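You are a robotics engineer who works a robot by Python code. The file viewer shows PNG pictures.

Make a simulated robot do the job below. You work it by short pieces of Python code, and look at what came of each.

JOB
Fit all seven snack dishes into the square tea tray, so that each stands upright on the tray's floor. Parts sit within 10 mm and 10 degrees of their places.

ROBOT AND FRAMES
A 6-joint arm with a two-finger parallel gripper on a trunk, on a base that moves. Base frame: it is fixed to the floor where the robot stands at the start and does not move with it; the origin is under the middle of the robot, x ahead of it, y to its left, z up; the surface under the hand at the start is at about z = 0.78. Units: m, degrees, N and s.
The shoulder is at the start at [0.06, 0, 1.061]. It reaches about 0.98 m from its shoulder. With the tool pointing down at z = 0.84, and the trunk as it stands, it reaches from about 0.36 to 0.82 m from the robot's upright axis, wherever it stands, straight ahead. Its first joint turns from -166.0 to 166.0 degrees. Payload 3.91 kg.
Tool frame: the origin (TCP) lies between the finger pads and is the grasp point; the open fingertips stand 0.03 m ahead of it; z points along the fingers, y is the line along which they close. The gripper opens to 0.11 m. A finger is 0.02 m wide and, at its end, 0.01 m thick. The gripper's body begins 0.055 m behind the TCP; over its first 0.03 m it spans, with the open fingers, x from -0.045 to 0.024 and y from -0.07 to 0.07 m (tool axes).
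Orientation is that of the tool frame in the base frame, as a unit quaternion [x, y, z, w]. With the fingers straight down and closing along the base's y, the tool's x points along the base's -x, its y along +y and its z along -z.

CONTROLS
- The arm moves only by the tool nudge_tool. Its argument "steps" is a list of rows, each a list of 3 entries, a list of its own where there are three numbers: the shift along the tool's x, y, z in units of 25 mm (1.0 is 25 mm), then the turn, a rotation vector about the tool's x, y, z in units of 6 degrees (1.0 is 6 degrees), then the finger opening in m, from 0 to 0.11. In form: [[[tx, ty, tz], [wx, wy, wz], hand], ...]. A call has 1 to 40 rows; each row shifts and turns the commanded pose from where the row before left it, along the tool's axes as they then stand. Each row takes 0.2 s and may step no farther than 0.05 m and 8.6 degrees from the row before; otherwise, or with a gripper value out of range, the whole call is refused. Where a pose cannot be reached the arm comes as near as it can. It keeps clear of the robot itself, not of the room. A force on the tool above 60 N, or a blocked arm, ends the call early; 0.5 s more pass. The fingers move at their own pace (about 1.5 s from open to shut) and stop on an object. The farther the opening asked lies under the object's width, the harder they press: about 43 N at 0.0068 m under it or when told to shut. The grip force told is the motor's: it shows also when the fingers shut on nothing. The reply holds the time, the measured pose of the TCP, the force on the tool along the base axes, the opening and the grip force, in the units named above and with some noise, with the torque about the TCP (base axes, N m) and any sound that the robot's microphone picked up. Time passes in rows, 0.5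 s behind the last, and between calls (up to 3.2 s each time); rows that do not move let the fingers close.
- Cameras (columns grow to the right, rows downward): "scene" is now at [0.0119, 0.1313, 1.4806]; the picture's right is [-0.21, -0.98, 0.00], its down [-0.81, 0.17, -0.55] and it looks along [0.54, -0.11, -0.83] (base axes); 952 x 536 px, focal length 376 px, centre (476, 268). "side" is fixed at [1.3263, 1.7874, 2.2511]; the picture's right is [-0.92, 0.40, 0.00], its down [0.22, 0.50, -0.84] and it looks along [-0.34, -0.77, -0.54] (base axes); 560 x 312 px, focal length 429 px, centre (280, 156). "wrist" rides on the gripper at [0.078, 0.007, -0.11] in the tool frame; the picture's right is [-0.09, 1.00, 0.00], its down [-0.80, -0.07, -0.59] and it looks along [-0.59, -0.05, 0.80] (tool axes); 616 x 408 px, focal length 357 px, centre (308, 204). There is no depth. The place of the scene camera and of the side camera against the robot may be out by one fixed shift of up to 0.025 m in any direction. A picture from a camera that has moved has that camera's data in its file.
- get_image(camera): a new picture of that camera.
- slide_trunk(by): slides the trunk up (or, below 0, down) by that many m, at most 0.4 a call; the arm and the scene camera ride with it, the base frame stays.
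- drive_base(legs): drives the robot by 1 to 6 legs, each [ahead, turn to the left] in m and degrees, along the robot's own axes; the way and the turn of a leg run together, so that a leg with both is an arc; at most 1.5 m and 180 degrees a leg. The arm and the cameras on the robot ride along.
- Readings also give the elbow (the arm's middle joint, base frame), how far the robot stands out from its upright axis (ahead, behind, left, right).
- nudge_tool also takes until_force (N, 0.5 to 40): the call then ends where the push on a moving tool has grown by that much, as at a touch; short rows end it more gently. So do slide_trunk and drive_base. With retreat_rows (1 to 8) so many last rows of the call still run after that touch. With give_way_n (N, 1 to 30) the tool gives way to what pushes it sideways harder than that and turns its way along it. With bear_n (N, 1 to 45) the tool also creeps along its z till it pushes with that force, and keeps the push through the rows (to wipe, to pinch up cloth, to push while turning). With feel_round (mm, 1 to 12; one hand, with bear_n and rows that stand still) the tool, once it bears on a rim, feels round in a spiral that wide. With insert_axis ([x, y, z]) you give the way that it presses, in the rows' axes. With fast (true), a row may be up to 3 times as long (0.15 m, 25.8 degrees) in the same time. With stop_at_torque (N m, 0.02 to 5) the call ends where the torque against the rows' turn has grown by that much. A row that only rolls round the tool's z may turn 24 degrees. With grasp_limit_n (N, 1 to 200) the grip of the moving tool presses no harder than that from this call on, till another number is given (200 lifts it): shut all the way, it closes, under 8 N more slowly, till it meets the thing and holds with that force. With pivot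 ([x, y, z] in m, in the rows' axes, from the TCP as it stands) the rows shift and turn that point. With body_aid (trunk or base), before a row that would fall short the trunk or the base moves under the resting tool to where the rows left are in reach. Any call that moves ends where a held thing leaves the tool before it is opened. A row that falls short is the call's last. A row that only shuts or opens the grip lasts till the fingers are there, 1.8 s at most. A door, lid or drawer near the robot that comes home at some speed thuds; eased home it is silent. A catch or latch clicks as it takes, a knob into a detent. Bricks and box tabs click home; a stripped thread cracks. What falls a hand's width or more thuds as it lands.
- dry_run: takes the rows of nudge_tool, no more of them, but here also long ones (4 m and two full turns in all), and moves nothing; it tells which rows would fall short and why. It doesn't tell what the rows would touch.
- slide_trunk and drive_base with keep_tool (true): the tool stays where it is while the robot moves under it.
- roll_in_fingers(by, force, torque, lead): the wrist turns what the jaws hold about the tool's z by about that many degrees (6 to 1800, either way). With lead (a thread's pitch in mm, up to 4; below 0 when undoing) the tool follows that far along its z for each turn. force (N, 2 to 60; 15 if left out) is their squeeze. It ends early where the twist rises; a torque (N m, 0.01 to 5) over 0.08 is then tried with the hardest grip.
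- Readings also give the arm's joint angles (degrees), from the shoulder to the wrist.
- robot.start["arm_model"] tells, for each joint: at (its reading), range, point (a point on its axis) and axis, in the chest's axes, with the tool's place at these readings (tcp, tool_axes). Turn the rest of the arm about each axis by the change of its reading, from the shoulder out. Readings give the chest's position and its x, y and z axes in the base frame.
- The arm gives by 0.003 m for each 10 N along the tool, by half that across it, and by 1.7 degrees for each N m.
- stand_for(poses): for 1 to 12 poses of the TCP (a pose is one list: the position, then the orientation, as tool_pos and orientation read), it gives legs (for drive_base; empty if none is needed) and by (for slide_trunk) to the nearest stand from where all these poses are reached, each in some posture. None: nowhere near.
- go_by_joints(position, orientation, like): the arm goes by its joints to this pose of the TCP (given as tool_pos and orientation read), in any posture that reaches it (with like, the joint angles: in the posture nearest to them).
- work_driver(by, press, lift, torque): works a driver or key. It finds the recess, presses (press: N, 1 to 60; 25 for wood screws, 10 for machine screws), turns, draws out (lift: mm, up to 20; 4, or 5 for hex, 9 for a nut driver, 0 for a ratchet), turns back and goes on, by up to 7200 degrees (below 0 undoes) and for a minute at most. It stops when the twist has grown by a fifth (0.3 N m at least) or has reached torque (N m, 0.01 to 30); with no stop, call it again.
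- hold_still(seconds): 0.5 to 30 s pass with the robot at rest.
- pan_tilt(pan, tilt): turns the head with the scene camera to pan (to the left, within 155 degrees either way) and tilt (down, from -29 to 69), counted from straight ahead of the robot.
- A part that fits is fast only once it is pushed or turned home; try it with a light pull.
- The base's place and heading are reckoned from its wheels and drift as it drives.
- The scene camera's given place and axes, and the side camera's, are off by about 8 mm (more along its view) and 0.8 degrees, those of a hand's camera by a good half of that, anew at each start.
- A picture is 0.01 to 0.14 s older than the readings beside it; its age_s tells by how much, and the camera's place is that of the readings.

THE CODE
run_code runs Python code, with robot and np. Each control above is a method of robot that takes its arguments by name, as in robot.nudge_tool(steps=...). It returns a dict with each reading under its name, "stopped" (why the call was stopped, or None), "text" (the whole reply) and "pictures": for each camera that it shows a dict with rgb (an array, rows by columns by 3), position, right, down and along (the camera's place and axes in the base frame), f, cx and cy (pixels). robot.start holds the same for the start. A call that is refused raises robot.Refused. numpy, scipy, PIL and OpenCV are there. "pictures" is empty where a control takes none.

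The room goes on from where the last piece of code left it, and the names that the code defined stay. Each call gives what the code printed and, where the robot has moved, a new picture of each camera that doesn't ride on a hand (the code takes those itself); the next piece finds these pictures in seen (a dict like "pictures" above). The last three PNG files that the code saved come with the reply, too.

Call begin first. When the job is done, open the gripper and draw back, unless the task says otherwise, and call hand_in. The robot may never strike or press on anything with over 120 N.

Request:
begin()

```text
The code runs in /workdir/runs/start0.
clock: 0.0
tool_pos: [0.2292, -0.407, 1.0633]
orientation: [0.0, 1.0, 0.0, 0.0]
force: [0.5, 0.2, 0.0]
moment: [0.01, 0.0, -0.03]
opening: 0.1098
finger_force: 0.0
joint angles: [67.4, 10.8, 0.0, 113.5, 0.0, 55.7, -67.4]
elbow: [0.101, -0.1041, 1.4463]
trunk travel left (down, up): [-0.486, 0.124]
robot x, y, heading: [0.0022, -0.0002, 0.0]
stands out: [0.281, 0.26, 0.263, 0.475]
chest position: [-0.0002, -0.0002, 1.061]
chest axes: [[1.0, 0.0001, 0.0], [-0.0001, 1.0, 0.0], [0.0, 0.0, 1.0]]
head pan, tilt: [-11.9, 56.3]
at 0 s; pictures: scene, side
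```

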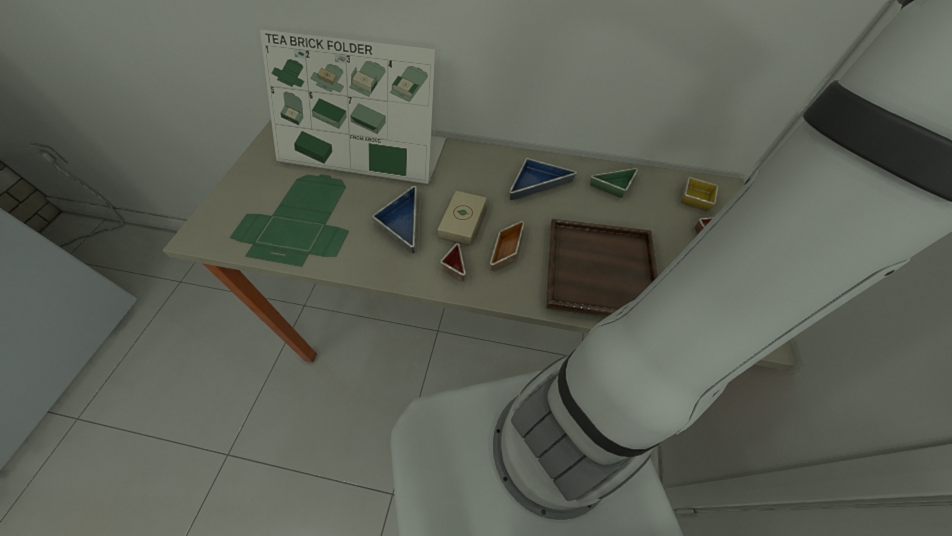

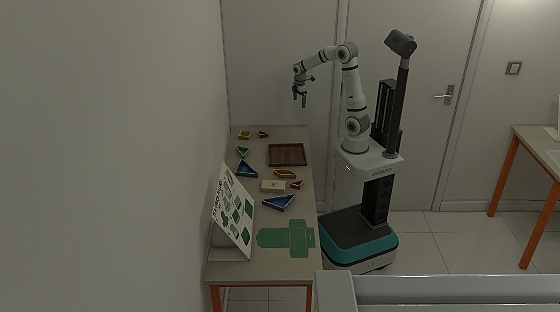

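```python
import numpy as np, cv2, json
from PIL import Image
print({k:(v if k not in('pictures',) else None) for k,v in robot.start.items()})
for c,p in robot.start['pictures'].items():
    print(c,{k:v for k,v in p.items() if k!='rgb'})
r=robot.get_image(camera='wrist')
print(r['text'])
p=r['pictures']['wrist']
print({k:v for k,v in p.items() if k!='rgb'})
Image.fromarray(p['rgb']).save('w0.png')
s=robot.start['pictures']['scene']['rgb']
Image.fromarray(s[130:340,350:760]).resize((1640,840),Image.BICUBIC).save('s0.png')
```

```text
{'stopped': None, 'text': 'clock: 0.0\ntool_pos: [0.2292, -0.407, 1.0633]\norientation: [0.0, 1.0, 0.0, 0.0]\nforce: [0.5, 0.2, 0.0]\nmoment: [0.01, 0.0, -0.03]\nopening: 0.1098\nfinger_force: 0.0\njoint angles: [67.4, 10.8, 0.0, 113.5, 0.0, 55.7, -67.4]\nelbow: [0.101, -0.1041, 1.4463]\ntrunk travel left (down, up): [-0.486, 0.124]\nrobot x, y, heading: [0.0022, -0.0002, 0.0]\nstands out: [0.281, 0.26, 0.263, 0.475]\nchest position: [-0.0002, -0.0002, 1.061]\nchest axes: [[1.0, 0.0001, 0.0], [-0.0001, 1.0, 0.0], [0.0, 0.0, 1.0]]\nhead pan, tilt: [-11.9, 56.3]', 'clock': 0.0, 'tool_pos': [0.2292, -0.407, 1.0633], 'orientation': [0.0, 1.0, 0.0, 0.0], 'force': [0.5, 0.2, 0.0], 'moment': [0.01, 0.0, -0.03], 'opening': 0.1098, 'finger_force': 0.0, 'joint angles': [67.4, 10.8, 0.0, 113.5, 0.0, 55.7, -67.4], 'elbow': [0.101, -0.1041, 1.4463], 'trunk travel left (down, up)': [-0.486, 0.124], 'robot x, y, heading': [0.0022, -0.0002, 0.0], 'stands out': [0.281, 0.26, 0.263, 0.475], 'chest position': [-0.0002, -0.0002, 1.061], 'chest axes': [[1.0, 0.0001, 0.0], [-0.0001, 1.0, 0.0], [0.0, 0.0, 1.0]], 'head pan, tilt': [-11.9, 56.3], 'pictures': None, 'arm_model': {'at': [67.4, 10.83, 0.0, 113.5, -0.01, 55.67, -67.4], 'range': [[-164.0, 164.0], [-84.0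, 118.0], [0.0, 0.0], [2.0, 147.0], [-164.0, 164.0], [-115.0, 115.0], [-172.0, 172.0]], 'point': [[0.06, 0.0, -0.1598], [0.06, 0.0, 0.0002], [0.0687, -0.0208, 0.118], [0.1031, -0.1036, 0.3859], [0.1489, -0.2136, 0.3504], [0.2287, -0.4054, 0.2085], [0.2287, -0.4054, 0.1385]], 'axis': [[0.0, 0.0, -1.0], [0.9232, 0.3843, 0.0], [0.0, 0.0, 0.0], [0.9232, 0.3843, 0.0], [0.3173, -0.7624, -0.564], [0.9232, 0.3843, -0.0001], [0.0, -0.0001, -1.0]], 'slides': [False, False, False, False, False, False, False], 'tcp': [0.2287, -0.4054, 0.0035], 'tool_axes': [[-1.0, -0.0001, 0.0], [-0.0001, 1.0, -0.0001], [0.0, -0.0001, -1.0]]}}
scene {'position': array([0.0119, 0.1313, 1.4806]), 'right': array([-0.2056, -0.9786,  0.    ]), 'down': array([-0.8146,  0.1712, -0.5542]), 'along': array([ 0.5423, -0.1139, -0.8324]), 'f': 376.0, 'cx': 476.0, 'cy': 268.0, 'age_s': 0.042}
wrist {'position': array([ 0.1502, -0.4005,  1.1747]), 'right': array([ 8.86e-02,  9.96e-01, -2.00e-04]), 'down': array([ 0.8017, -0.0712,  0.5934]), 'along': array([ 0.5911, -0.0528, -0.8048]), 'f': 356.8, 'cx': 308.0, 'cy': 204.0, 'age_s': 0.037}
side {'position': array([1.3263, 1.7874, 2.2511]), 'right': array([-0.9156,  0.4021,  0.    ]), 'down': array([ 0.2184,  0.4972, -0.8397]), 'along': array([-0.3376, -0.7688, -0.5431]), 'f': 428.6, 'cx': 280.0, 'cy': 156.0, 'age_s': 0.022}
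taken
{'position': array([ 0.1502, -0.4005,  1.1747]), 'right': array([ 8.86e-02,  9.96e-01, -2.00e-04]), 'down': array([ 0.8017, -0.0712,  0.5934]), 'along': array([ 0.5911, -0.0528, -0.8048]), 'f': 356.8, 'cx': 308.0, 'cy': 204.0, 'age_s': 0.037}
at 0 s; pictures: w0.png, s0.png
```

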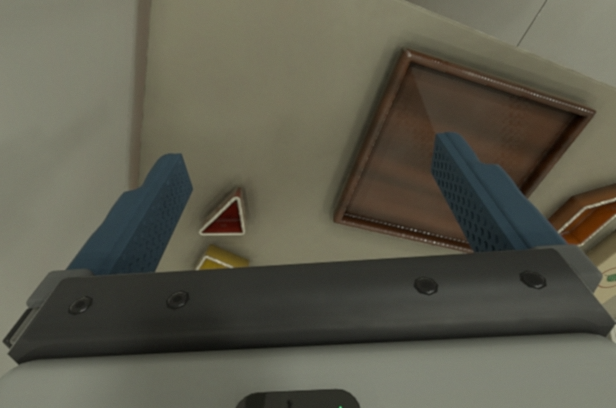

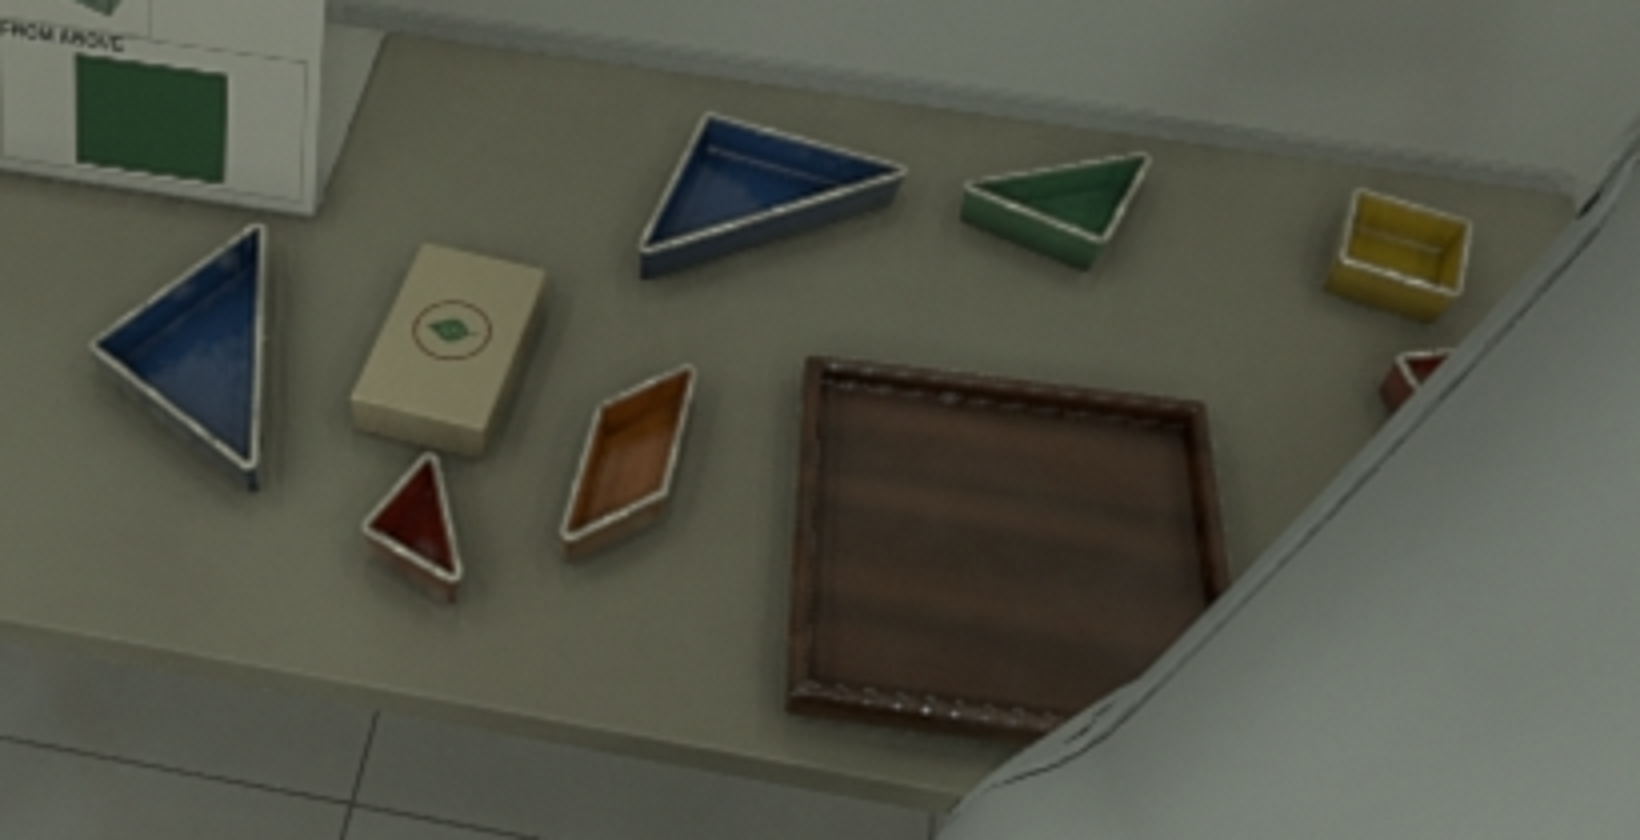

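```python
from scipy.spatial.transform import Rotation as Rot
def ray(p,u,v):
    d=p['along']+p['right']*(u-p['cx'])/p['f']+p['down']*(v-p['cy'])/p['f']
    return d
def hit(p,u,v,z):
    d=ray(p,u,v); t=(z-p['position'][2])/d[2]
    return p['position']+t*d
def proj(p,X):
    X=np.asarray(X,float)-p['position']
    z=X@p['along']
    return np.stack([p['cx']+p['f']*(X@p['right'])/z,p['cy']+p['f']*(X@p['down'])/z],-1)
sp=robot.start['pictures']['scene']
pts={'blueA':[(260,228),(95,347),(252,468)],'blueB':[(710,117),(905,171),(643,248)],'green':[(965,187),(1148,156),(1103,240)],
'yellow':[(1358,192),(1470,220),(1458,292),(1340,260)],'orange':[(693,368),(665,492),(565,538),(598,408)],'redA':[(432,456),(365,527),(459,578)],
'tray':[(807,357),(1205,402),(788,690)],'brick':[(423,243),(545,268),(485,425),(352,398)]}
for k,v in pts.items():
    P=np.array([hit(sp,350+u/4,130+w/4,0.81) for u,w in v])
    print(k,P[:,:2].round(3).tolist(),np.linalg.norm(P-np.roll(P,1,0),axis=1).round(3))
for u,v in [(165,250),(795,362),(745,178),(270,122)]:
    print(hit(sp,u,v,0.78))
for u,v in [(406,50),(594,111),(335,218),(201,233),(243,233),(237,196)]:
    print(hit(p,u,v,0.80))
```

```text
blueA [[0.718, 0.139], [0.64, 0.245], [0.533, 0.165]] [0.188 0.132 0.134]
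blueB [[0.76, -0.165], [0.684, -0.274], [0.652, -0.091]] [0.131 0.132 0.186]
green [[0.662, -0.306], [0.665, -0.433], [0.6, -0.373]] [0.091 0.127 0.089]
yellow [[0.607, -0.55], [0.569, -0.606], [0.515, -0.564], [0.554, -0.508]] [0.067 0.067 0.068 0.069]
orange [[0.552, -0.095], [0.469, -0.055], [0.451, 0.006], [0.535, -0.033]] [0.064 0.092 0.064 0.092]
redA [[0.52, 0.066], [0.48, 0.11], [0.438, 0.066]] [0.083 0.06  0.061]
tray [[0.547, -0.163], [0.467, -0.375], [0.337, -0.084]] [0.224 0.227 0.319]
brick [[0.685, 0.041], [0.648, -0.028], [0.536, 0.032], [0.571, 0.103]] [0.129 0.078 0.128 0.079]
[0.66510628 0.7288466  0.78      ]
[ 0.13039342 -0.51907818  0.78      ]
[ 0.60281307 -0.72473793  0.78      ]
[1.11438199 0.53514188 0.78      ]
[ 0.24534638 -0.31168024  0.8       ]
[ 0.32714053 -0.10213887  0.8       ]
[ 0.45189514 -0.39101842  0.8       ]
[ 0.46208636 -0.57745884  0.8       ]
[ 0.46724218 -0.51938498  0.8       ]
[ 0.40463405 -0.51473256  0.8       ]
at 0 s; pictures: none, as the robot has not moved
```

```python
import time, pickle
R0=Rot.from_quat([0,1,0,0])
def Rdown(psi,tilt=0):
    # yaw about base z ; tilt about tool y
    return Rot.from_euler('z',psi,degrees=True)*R0*Rot.from_euler('y',tilt,degrees=True)
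S={'last':robot.start,'hand':0.11}
def upd(r):
    if 'tool_pos' in r: S['last']=r
    return r
def cur():
    r=S['last']; return np.array(r['tool_pos']),Rot.from_quat(r['orientation'])
def yaw_of(R):
    m=(R*R0.inv()).as_matrix(); return np.degrees(np.arctan2(m[1,0],m[0,0]))
def rows_to(p0,Ra,p1,Rb,hand,step=0.03,astep=7.0,rv=None,nmin=1):
    p0=np.array(p0,float);p1=np.array(p1,float)
    if rv is None: rv=(Ra.inv()*Rb).as_rotvec()
    n=int(max(nmin,np.ceil(np.linalg.norm(p1-p0)/step),np.ceil(np.degrees(np.linalg.norm(rv))/astep)))
    rows=[];R=Ra
    for i in range(n):
        t=R.inv().apply((p1-p0)/n)/0.025
        rows.append([t.tolist(),(np.degrees(rv)/n/6).tolist(),float(hand)])
        R=R*Rot.from_rotvec(rv/n)
    return rows
def brief(r):
    p=np.array(r['tool_pos']);R=Rot.from_quat(r['orientation'])
    print('t',r['clock'],'pos',p.tolist(),'yaw %.2f'%yaw_of(R),'zax',R.apply([0,0,1]).round(4).tolist(),'F',r['force'],'M',r['moment'],'open',r['opening'],'ff',r['finger_force'],'stop',r['stopped'],'J',r['joint angles'])
    ex=[l for l in r['text'].split('\n') if l.split(':')[0] not in ('clock','tool_pos','orientation','force','moment','opening','finger_force','joint angles','elbow','trunk travel left (down, up)','robot x, y, heading','stands out','chest position','chest axes','head pan, tilt')]
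    if ex: print('   ',ex)
def move(p1,Rb=None,hand=None,step=0.03,astep=7.0,quiet=False,**kw):
    p0,Ra=cur()
    if Rb is None: Rb=Ra
    if hand is None: hand=S['hand']
    S['hand']=hand
    rows=rows_to(p0,Ra,p1,Rb,hand,step,astep)
    while rows:
        r=upd(robot.nudge_tool(steps=rows[:40],**kw)); rows=rows[40:]
        if r['stopped']: break
    if not quiet or r['stopped']: brief(r)
    return r
shots=[]
def snap(name=None,scale=2):
    r=robot.get_image(camera='wrist'); p=r['pictures']['wrist']
    p['tool_pos'],p['tool_R']=cur(); p['opening']=S['last']['opening']
    shots.append(p)
    if name: 
        im=Image.fromarray(p['rgb']); im.resize((616*scale,408*scale),Image.BICUBIC).save(name)
    return p
r=move([0.40,-0.23,1.04],Rdown(-23))
print(r['text'])
p=snap('w1.png')
```

```text
t 2.3 pos [0.3974, -0.2307, 1.0409] yaw -23.18 zax [-0.0035, 0.0028, -1.0] F [0.4, -0.8, -0.2] M [-0.03, 0.01, -0.02] open 0.1098 ff 0.0 stop None J [34.2, 9.0, 0.0, 120.3, 0.0, 51.0, -11.0]
    ["joints allow a turn about the tool's z of: [180.0, -160.0]"]
clock: 2.3
tool_pos: [0.3974, -0.2307, 1.0409]
orientation: [0.201, 0.98, 0.001, -0.002]
force: [0.4, -0.8, -0.2]
moment: [-0.03, 0.01, -0.02]
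opening: 0.1098
finger_force: 0.0
joint angles: [34.2, 9.0, 0.0, 120.3, 0.0, 51.0, -11.0]
elbow: [0.1415, -0.0556, 1.4489]
joints allow a turn about the tool's z of: [180.0, -160.0]
trunk travel left (down, up): [-0.486, 0.124]
robot x, y, heading: [0.0022, -0.0002, 0.0]
stands out: [0.458, 0.26, 0.263, 0.299]
chest position: [-0.0002, -0.0004, 1.061]
chest axes: [[1.0, 0.0001, 0.0], [-0.0001, 1.0, 0.0002], [0.0, -0.0002, 1.0]]
head pan, tilt: [-11.9, 56.3]
at 2 s; pictures: scene, side, w1.png
```

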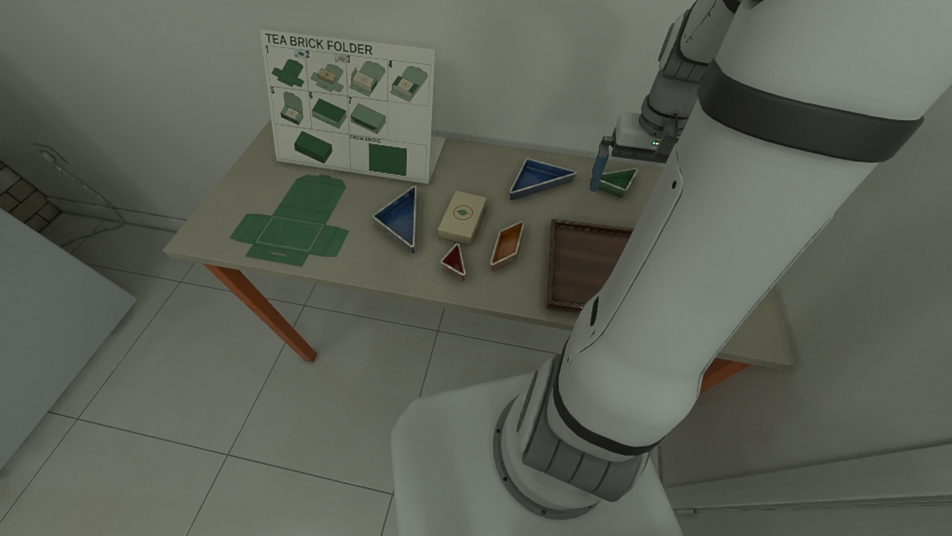

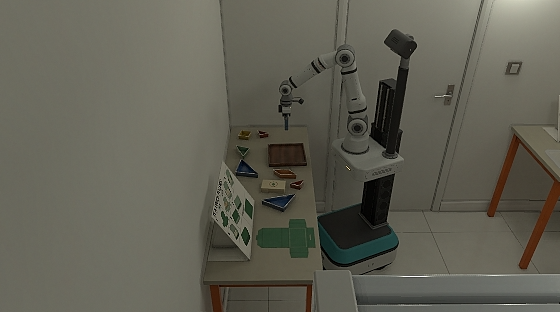

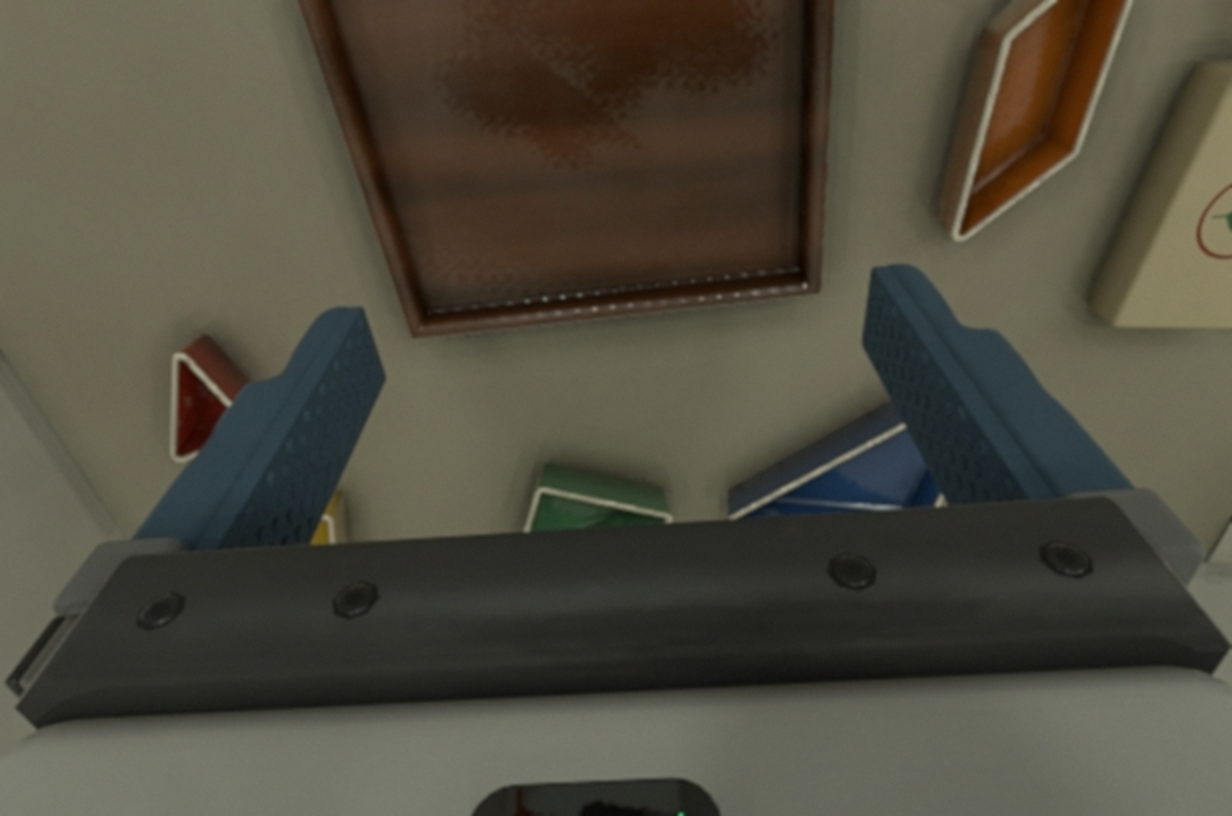

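```python
for i in range(6):
    r=upd(robot.hold_still(seconds=0.5)); 
    g=robot.get_image(camera='wrist'); p=g['pictures']['wrist']
    print(r['tool_pos'],r['orientation'],r['force'],r['joint angles'],p['position'],p['along'],p['right'])
print(g.keys())
print(shots[0]['position'],shots[0]['along'])
```

```text
[0.3974, -0.2309, 1.0411] [0.2, 0.98, 0.002, -0.001] [-1.0, -0.6, 0.2] [34.3, 8.9, 0.0, 120.3, 0.2, 50.9, -11.3] [ 0.3293 -0.1931  1.151 ] [ 0.523  -0.2777 -0.8058] [0.4715 0.8818 0.002 ]
[0.3974, -0.2309, 1.0411] [0.2, 0.98, 0.002, -0.001] [-0.3, -0.3, 0.2] [34.4, 8.9, 0.0, 120.3, 0.2, 50.9, -11.3] [ 0.3292 -0.1932  1.151 ] [ 0.5231 -0.2776 -0.8057] [0.4713 0.8819 0.0021]
[0.3974, -0.2309, 1.0411] [0.2, 0.98, 0.002, -0.001] [-1.6, 0.4, -0.7] [34.4, 8.9, 0.0, 120.3, 0.2, 50.9, -11.3] [ 0.3292 -0.1932  1.151 ] [ 0.5231 -0.2776 -0.8057] [0.4713 0.882  0.002 ]
[0.3974, -0.2309, 1.0411] [0.2, 0.98, 0.002, -0.001] [-0.3, 0.0, -0.3] [34.4, 8.9, 0.0, 120.3, 0.2, 50.9, -11.3] [ 0.3292 -0.1932  1.151 ] [ 0.5231 -0.2776 -0.8058] [0.4713 0.882  0.002 ]
[0.3974, -0.2309, 1.0411] [0.2, 0.98, 0.002, -0.001] [0.9, 0.5, 0.3] [34.4, 8.9, 0.0, 120.3, 0.2, 50.9, -11.3] [ 0.3292 -0.1932  1.151 ] [ 0.5231 -0.2776 -0.8057] [0.4713 0.882  0.002 ]
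[0.3974, -0.2309, 1.0411] [0.2, 0.98, 0.002, -0.001] [1.0, -0.3, 0.3] [34.3, 8.9, 0.0, 120.3, 0.2, 50.9, -11.3] [ 0.3292 -0.1932  1.151 ] [ 0.5231 -0.2776 -0.8057] [0.4713 0.882  0.002 ]
dict_keys(['stopped', 'text', 'taken', 'pictures'])
[ 0.3293 -0.1934  1.1504] [ 0.5207 -0.2807 -0.8063]
at 5 s; pictures: scene, side
```

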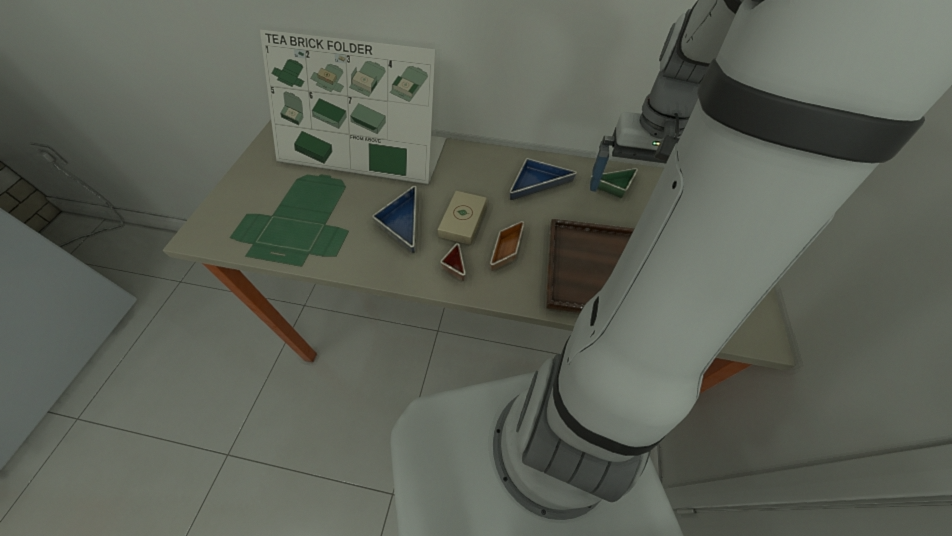

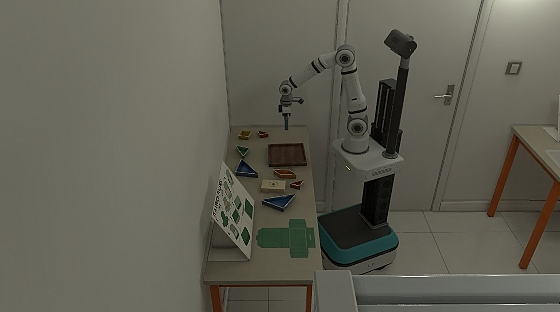

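```python
def goto(p1,Rb,hand=None,step=0.03,astep=7.0,fix=1,tol=0.0006,quiet=True):
    r=move(p1,Rb,hand,step,astep,quiet=True)
    if r['stopped']: return r
    r=upd(robot.hold_still(seconds=0.5))
    for i in range(fix):
        p,R=cur()
        if np.linalg.norm(p-p1)<tol and np.degrees((R.inv()*Rb).magnitude())<0.25: break
        r=move(p1,Rb,quiet=True)
        if r['stopped']: return r
        r=upd(robot.hold_still(seconds=0.5))
    if not quiet: brief(r)
    return r
def montage(idx,name,cols=2,scale=1.5,rows_keep=290):
    ims=[cv2.resize(shots[i]['rgb'][:rows_keep],None,fx=scale,fy=scale,interpolation=cv2.INTER_CUBIC) for i in idx]
    for im,i in zip(ims,idx): cv2.putText(im,str(i),(5,25),0,0.8,(255,255,0),2)
    while len(ims)%cols: ims.append(np.zeros_like(ims[0]))
    Image.fromarray(np.vstack([np.hstack(ims[i:i+cols]) for i in range(0,len(ims),cols)])).save(name)
n0=len(shots)
for pos,psi in [([0.37,-0.22,1.06],-23),([0.42,-0.20,1.06],-90),([0.46,-0.20,1.06],-150),([0.42,-0.20,1.06],-60),([0.42,-0.22,1.06],40),([0.44,-0.22,1.06],100)]:
    r=goto(np.array(pos),Rdown(psi),fix=0,quiet=False); snap()
montage(range(n0,len(shots)),'m.png')
```

```text
t 6.8 pos [0.3721, -0.22, 1.0597] yaw -23.18 zax [0.007, -0.0055, -1.0] F [-0.6, -0.5, -0.7] M [0.01, 0.03, 0.01] open 0.1098 ff 0.0 stop None J [35.0, 3.6, 0.0, 123.7, -0.2, 52.3, -11.8]
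    ['mean force: [0.43, 0.03, -0.13]']
t 9.7 pos [0.4207, -0.1963, 1.059] yaw -89.84 zax [-0.0085, -0.0028, -1.0] F [0.5, 0.2, -0.4] M [0.01, 0.01, 0.0] open 0.1098 ff 0.2 stop None J [28.5, 7.7, 0.0, 118.6, -0.4, 53.9, 61.6]
    ['mean force: [0.0, -0.27, -0.37]']
t 12.5 pos [0.459, -0.2016, 1.0615] yaw -149.73 zax [0.0005, -0.0019, -1.0] F [0.3, 0.7, 0.7] M [0.0, -0.02, 0.01] open 0.1098 ff 0.1 stop None J [26.6, 12.0, 0.0, 112.6, 0.0, 55.4, 123.2]
    ['mean force: [0.27, 0.47, 0.46]']
t 15.9 pos [0.4201, -0.1997, 1.0589] yaw -60.41 zax [0.0082, 0.0022, -1.0] F [-0.2, -0.3, 0.1] M [0.0, -0.01, -0.01] open 0.1098 ff 0.1 stop None J [29.2, 7.5, 0.0, 118.8, 0.4, 53.4, 30.9]
    ['mean force: [0.03, 0.16, 0.02]']
t 19.9 pos [0.4212, -0.2204, 1.0612] yaw 40.13 zax [-0.0077, 0.0036, -1.0] F [-0.6, -0.8, 0.0] M [-0.01, 0.0, 0.0] open 0.1098 ff 0.2 stop None J [31.3, 9.2, 0.0, 116.4, 0.0, 55.0, -71.4]
    ['mean force: [-0.16, -0.13, -0.13]']
t 22.6 pos [0.4383, -0.2187, 1.0585] yaw 99.98 zax [0.0072, -0.0008, -1.0] F [-0.1, 0.2, -0.1] M [0.0, 0.01, -0.02] open 0.1098 ff 0.0 stop None J [30.1, 10.9, 0.0, 114.4, 0.3, 54.4, -130.2]
    ['mean force: [-0.28, -0.1, -0.13]']
at 23 s; pictures: scene, side, m.png
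```

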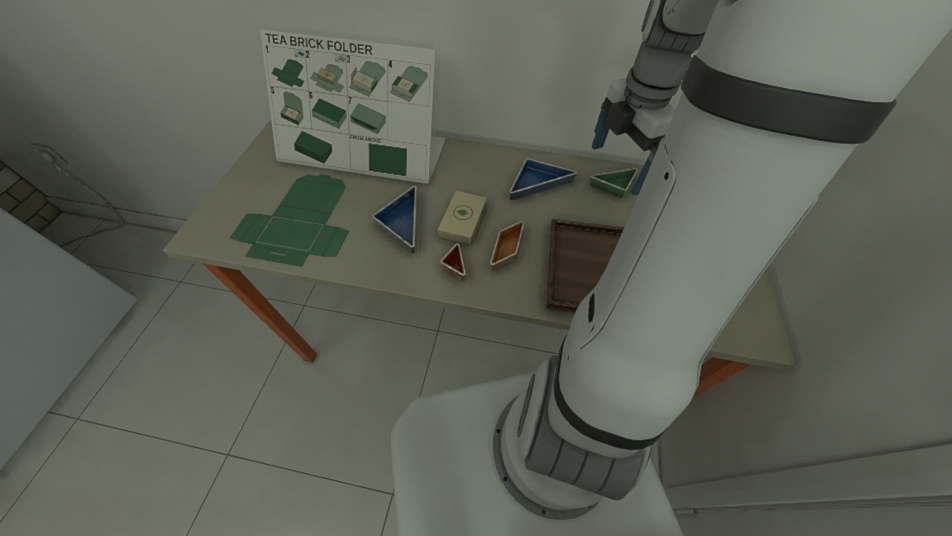

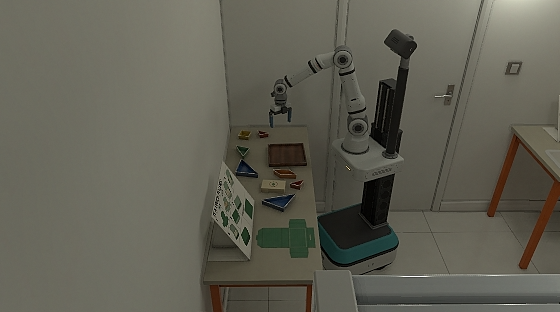

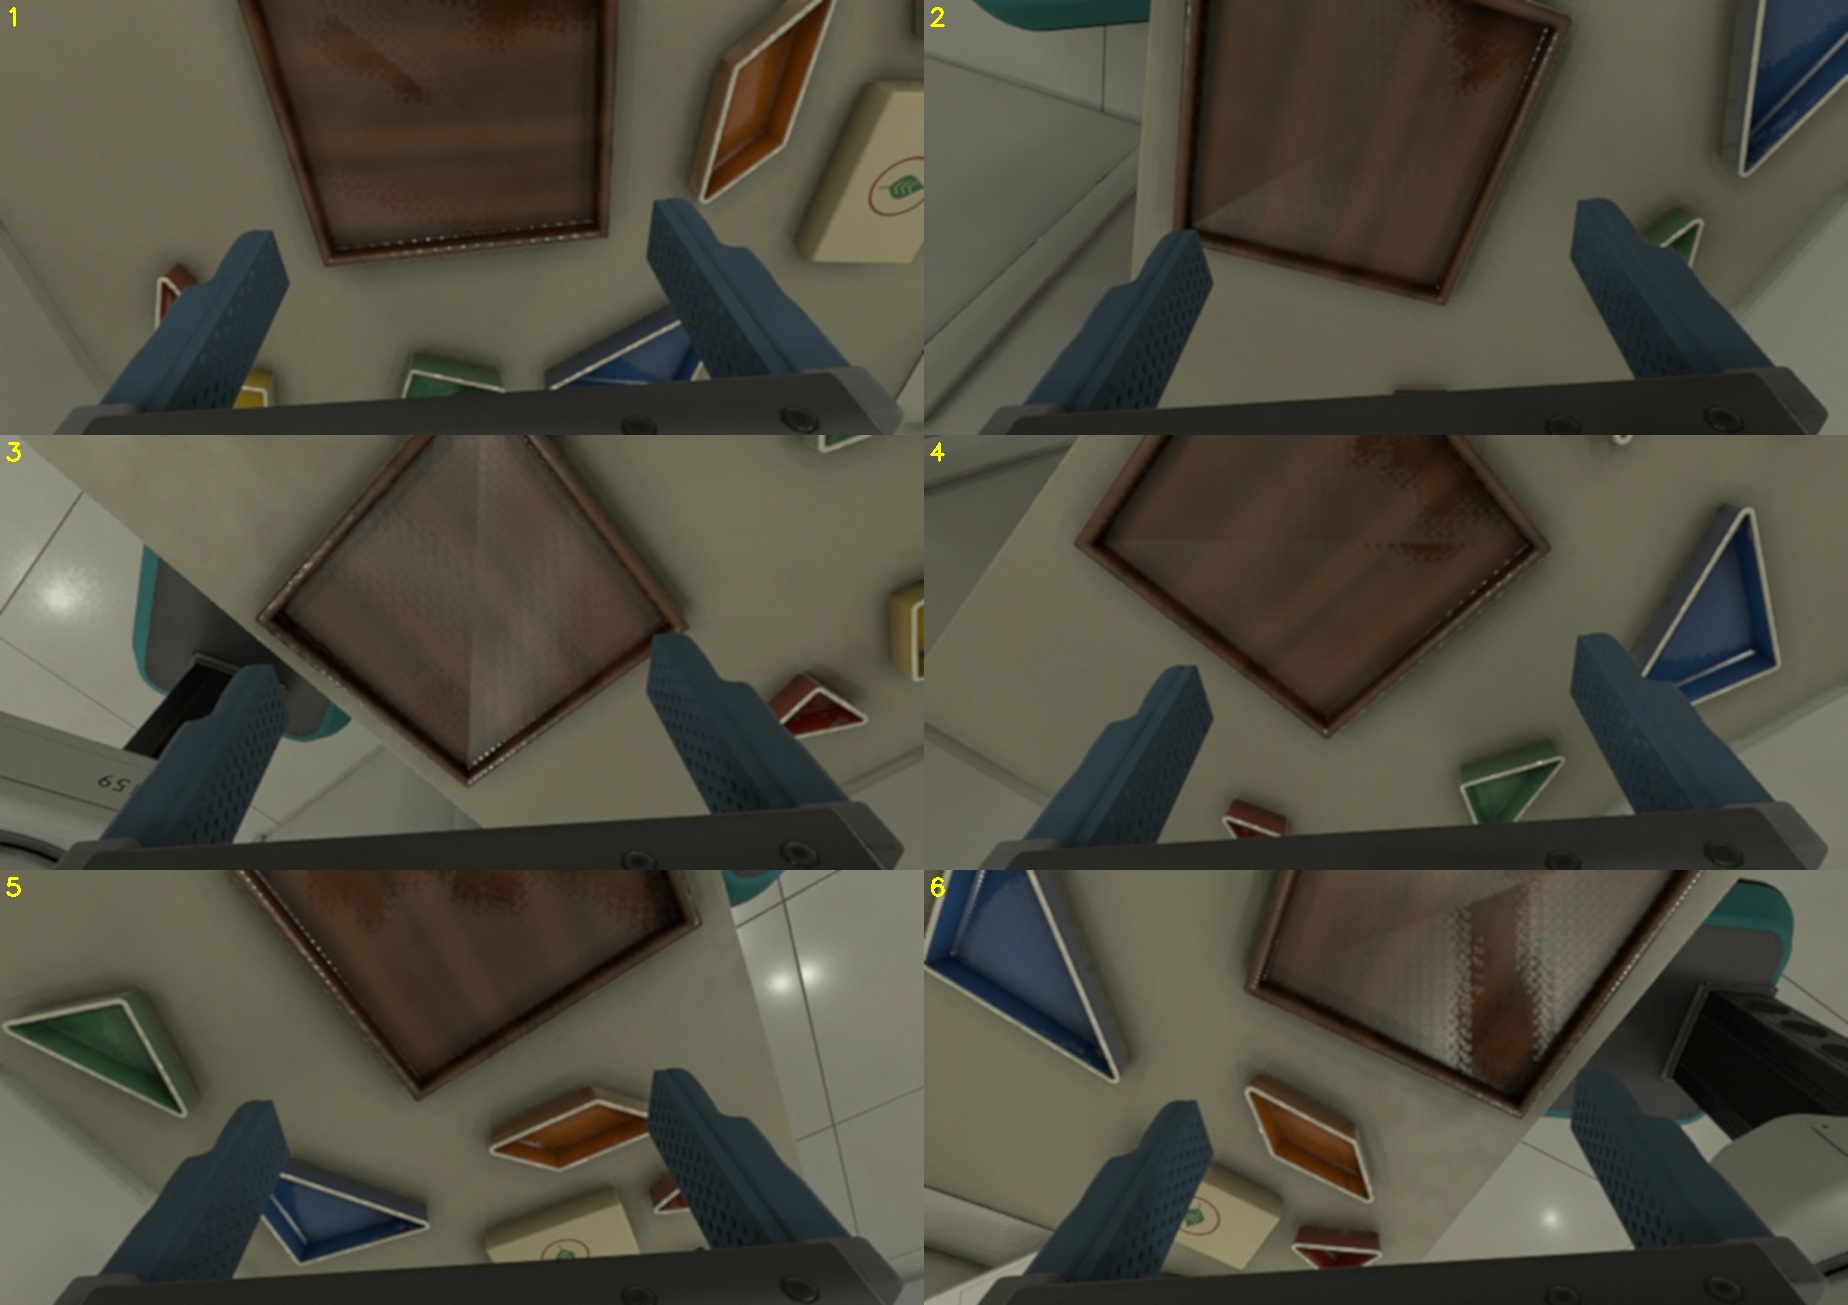

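```python
def sync(p1,Rb):
    r=upd(robot.go_by_joints(position=list(map(float,p1)),orientation=Rb.as_quat().tolist()))
    S['cmd']=(np.array(p1,float),Rb); return r
def move(p1,Rb=None,hand=None,step=0.03,astep=7.0,quiet=False,**kw):
    p0,Ra=S['cmd']; p1=np.array(p1,float)
    if Rb is None: Rb=Ra
    if hand is None: hand=S['hand']
    S['hand']=hand
    # unwrap yaw so that the wrist stays inside its range
    rv=(Ra.inv()*Rb).as_rotvec()
    rows=rows_to(p0,Ra,p1,Rb,hand,step,astep,rv=rv)
    while rows:
        r=upd(robot.nudge_tool(steps=rows[:40],**kw)); rows=rows[40:]
        if r['stopped']: break
    if r['stopped']: S['cmd']=cur()
    else: S['cmd']=(p1,Rb)
    if not quiet or r['stopped']: brief(r)
    return r
def err():
    p,R=cur(); pc,Rc=S['cmd']
    return ((p-pc)*1000).round(1).tolist(), np.degrees((R*Rc.inv()).as_rotvec()).round(2).tolist()
def look(pos,psi,tilt=0):
    r=move(pos,Rdown(psi,tilt),quiet=True); upd(robot.hold_still(seconds=0.6)); snap(); print(len(shots)-1,pos,psi,err(),S['last']['joint angles'])
r=sync([0.46,-0.12,1.0],Rdown(60)); brief(r); print(err())
n0=len(shots)
look([0.47,-0.06,0.95],60)
look([0.47,-0.01,0.95],0)
look([0.50,0.03,0.95],-60)
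look([0.53,0.03,0.95],-120)
look([0.46,0.08,0.93],-20)
look([0.56,0.17,0.97],-10)
montage(range(n0,len(shots)),'m.png')
```

```text
t 24.2 pos [0.4608, -0.1199, 0.9997] yaw 59.85 zax [-0.0035, -0.002, -1.0] F [0.4, -0.1, 0.2] M [-0.01, 0.0, 0.0] open 0.1098 ff 0.1 stop None J [16.6, 13.6, 0.0, 121.6, -0.2, 44.9, -76.3]
([0.8, 0.1, -0.3], [-0.11, 0.2, -0.16])
7 [0.47, -0.06, 0.95] 60 ([-0.4, 1.2, 0.6], [-0.16, 0.04, 0.0]) [8.2, 18.4, 0.0, 124.6, -0.1, 37.1, -68.1]
8 [0.47, -0.01, 0.95] 0 ([-1.0, 0.0, -1.0], [0.0, 0.11, -0.23]) [1.4, 18.1, 0.0, 125.5, 0.0, 36.6, -1.2]
9 [0.5, 0.03, 0.95] -60 ([-0.9, 0.1, 0.7], [-0.1, 0.06, 0.16]) [-3.9, 21.2, 0.0, 120.1, -0.1, 38.7, 64.0]
10 [0.53, 0.03, 0.95] -120 ([0.6, 0.4, -1.3], [0.06, -0.1, -0.16]) [-3.7, 24.4, 0.0, 114.7, -0.1, 40.9, 124.0]
11 [0.46, 0.08, 0.93] -20 ([-0.6, 1.4, -0.4], [-0.25, -0.07, -0.04]) [-11.5, 20.1, 0.0, 126.5, -0.3, 33.3, 31.7]
12 [0.56, 0.17, 0.97] -10 ([-1.4, 0.4, 0.0], [-0.24, -0.09, -0.33]) [-18.9, 28.9, 0.0, 102.7, -0.2, 48.4, 29.4]
at 40 s; pictures: scene, side, m.png
```

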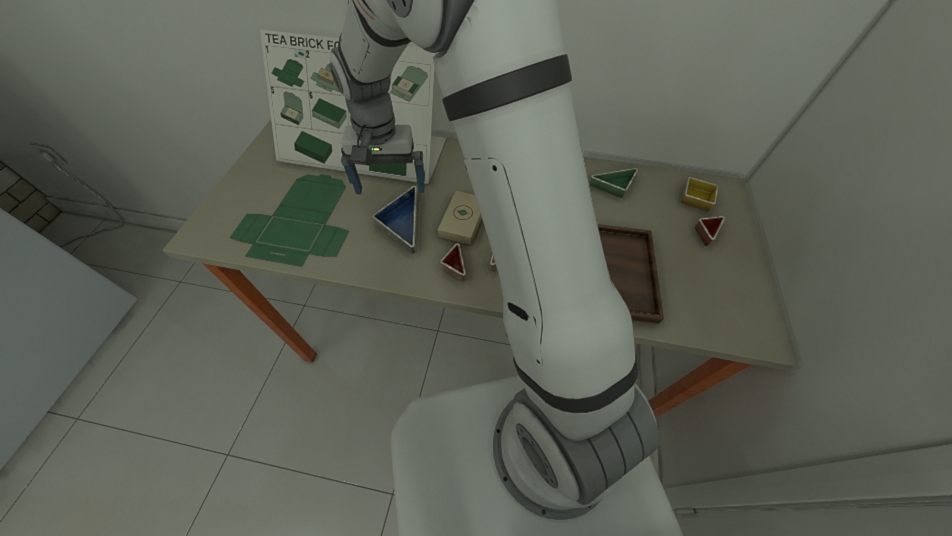

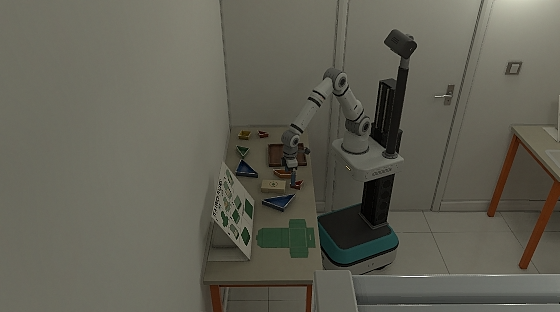

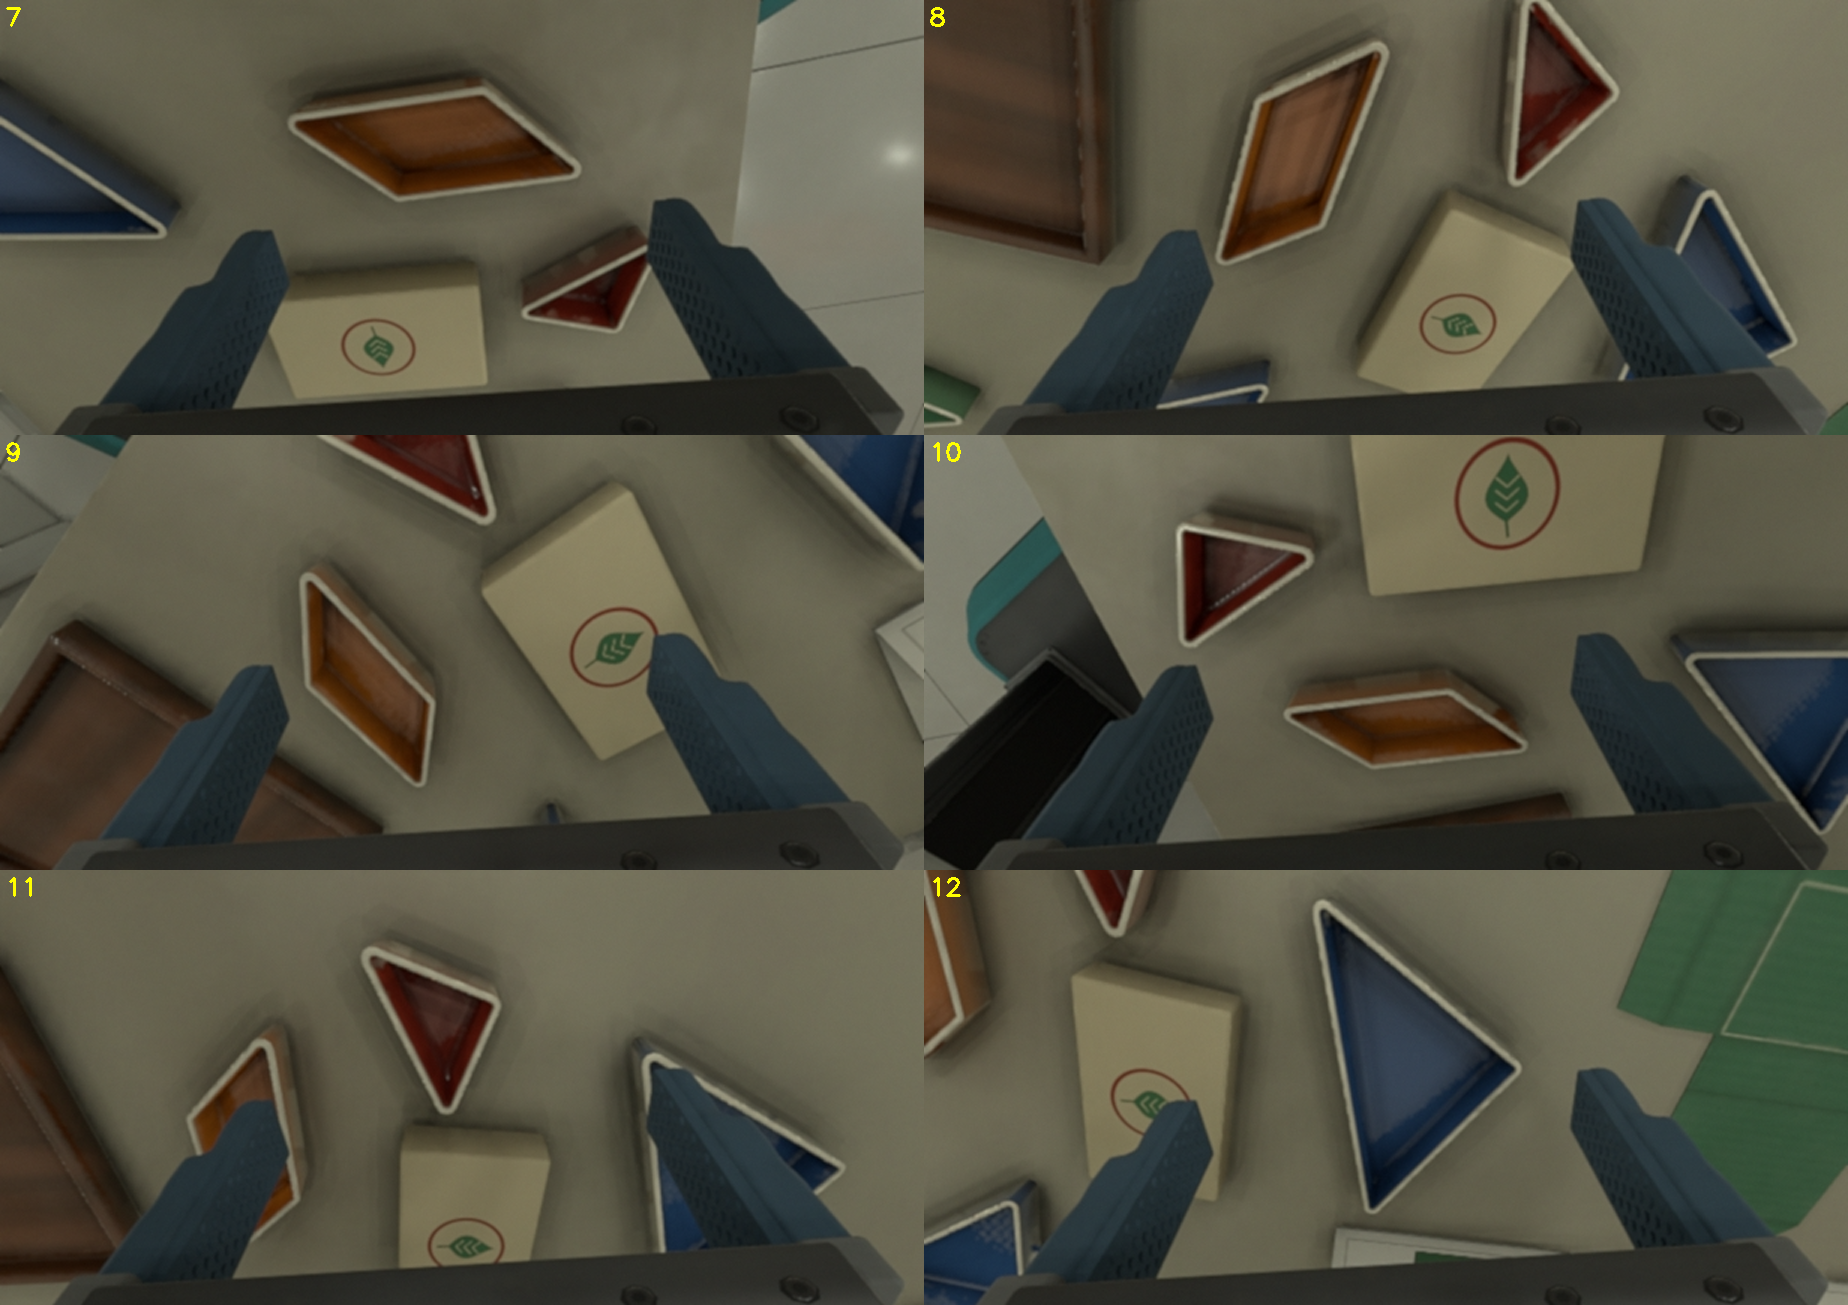

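```python
n0=len(shots)
look([0.57,0.14,0.97],30)
look([0.62,-0.10,0.97],-10)
look([0.64,-0.17,0.96],-30)
look([0.58,-0.33,0.95],-25)
look([0.58,-0.30,0.96],-60)
look([0.51,-0.50,0.96],-40)
look([0.44,-0.48,0.95],-70)
look([0.43,-0.49,0.95],-15)
montage(range(n0,len(shots)),'m.png')
n0=len(shots)
look([0.40,-0.32,0.93],-25)
look([0.44,-0.31,0.93],-90)
look([0.48,-0.17,0.93],-25)
look([0.42,-0.16,0.93],65)
look([0.40,-0.17,0.95],130)
look([0.31,-0.24,1.04],-25)
montage(range(n0,len(shots)),'m2.png')
```

```text
13 [0.57, 0.14, 0.97] 30 ([1.7, 1.2, 0.6], [-0.03, 0.11, -0.09]) [-15.4, 29.1, 0.0, 102.3, 0.0, 48.7, -14.5]
14 [0.62, -0.1, 0.97] -10 ([0.4, -0.2, -0.5], [0.01, 0.11, 0.36]) [10.1, 33.9, 0.0, 93.9, 0.0, 52.3, -0.4]
15 [0.64, -0.17, 0.96] -30 ([0.1, 3.1, -1.9], [0.25, 0.05, 0.09]) [16.2, 39.0, 0.0, 86.5, 0.1, 54.5, 13.7]
16 [0.58, -0.33, 0.95] -25 ([1.1, -0.4, -0.9], [0.11, -0.02, -0.18]) [32.4, 41.3, 0.0, 84.0, 0.2, 54.8, -7.4]
17 [0.58, -0.3, 0.96] -60 ([1.3, 0.3, 1.3], [0.0, 0.0, -0.0]) [29.9, 38.5, 0.0, 87.2, 0.0, 54.3, 30.2]
18 [0.51, -0.5, 0.96] -40 ([0.9, -0.7, -1.3], [-0.11, 0.04, 0.01]) [48.0, 48.8, 0.0, 67.7, -0.1, 63.5, -8.0]
19 [0.44, -0.48, 0.95] -70 ([0.9, 0.5, -0.4], [-0.23, -0.12, -0.21]) [51.6, 40.7, 0.0, 85.1, -0.2, 54.1, 18.7]
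20 [0.43, -0.49, 0.95] -15 ([0.0, 0.9, -0.3], [-0.14, -0.21, 0.18]) [53.0, 40.8, 0.0, 84.8, 0.2, 54.3, -38.2]
21 [0.4, -0.32, 0.93] -25 ([-1.9, 0.0, 0.3], [-0.25, -0.06, 0.18]) [43.3, 25.9, 0.0, 116.4, -0.2, 37.5, -18.3]
22 [0.44, -0.31, 0.93] -90 ([-0.5, 0.5, 1.0], [-0.08, -0.08, -0.08]) [39.2, 28.3, 0.0, 111.9, 0.0, 39.6, 50.8]
23 [0.48, -0.17, 0.93] -25 ([0.9, 0.2, -1.8], [-0.25, -0.06, -0.07]) [21.9, 24.7, 0.0, 118.7, -0.3, 36.5, 3.4]
24 [0.42, -0.16, 0.93] 65 ([0.2, -0.1, 0.4], [-0.1, -0.06, -0.07]) [24.0, 18.8, 0.0, 129.0, -0.1, 32.1, -88.9]
25 [0.4, -0.17, 0.95] 130 ([0.7, 0.2, -1.2], [0.1, -0.05, 0.1]) [26.6, 14.9, 0.0, 130.5, 0.1, 34.5, -156.8]
26 [0.31, -0.24, 1.04] -25 ([-0.4, -0.6, 0.0], [0.2, -0.16, 0.04]) [44.1, 0.9, 0.0, 130.4, 0.3, 48.7, -19.3]
at 79 s; pictures: scene, side, m.png, m2.png
```

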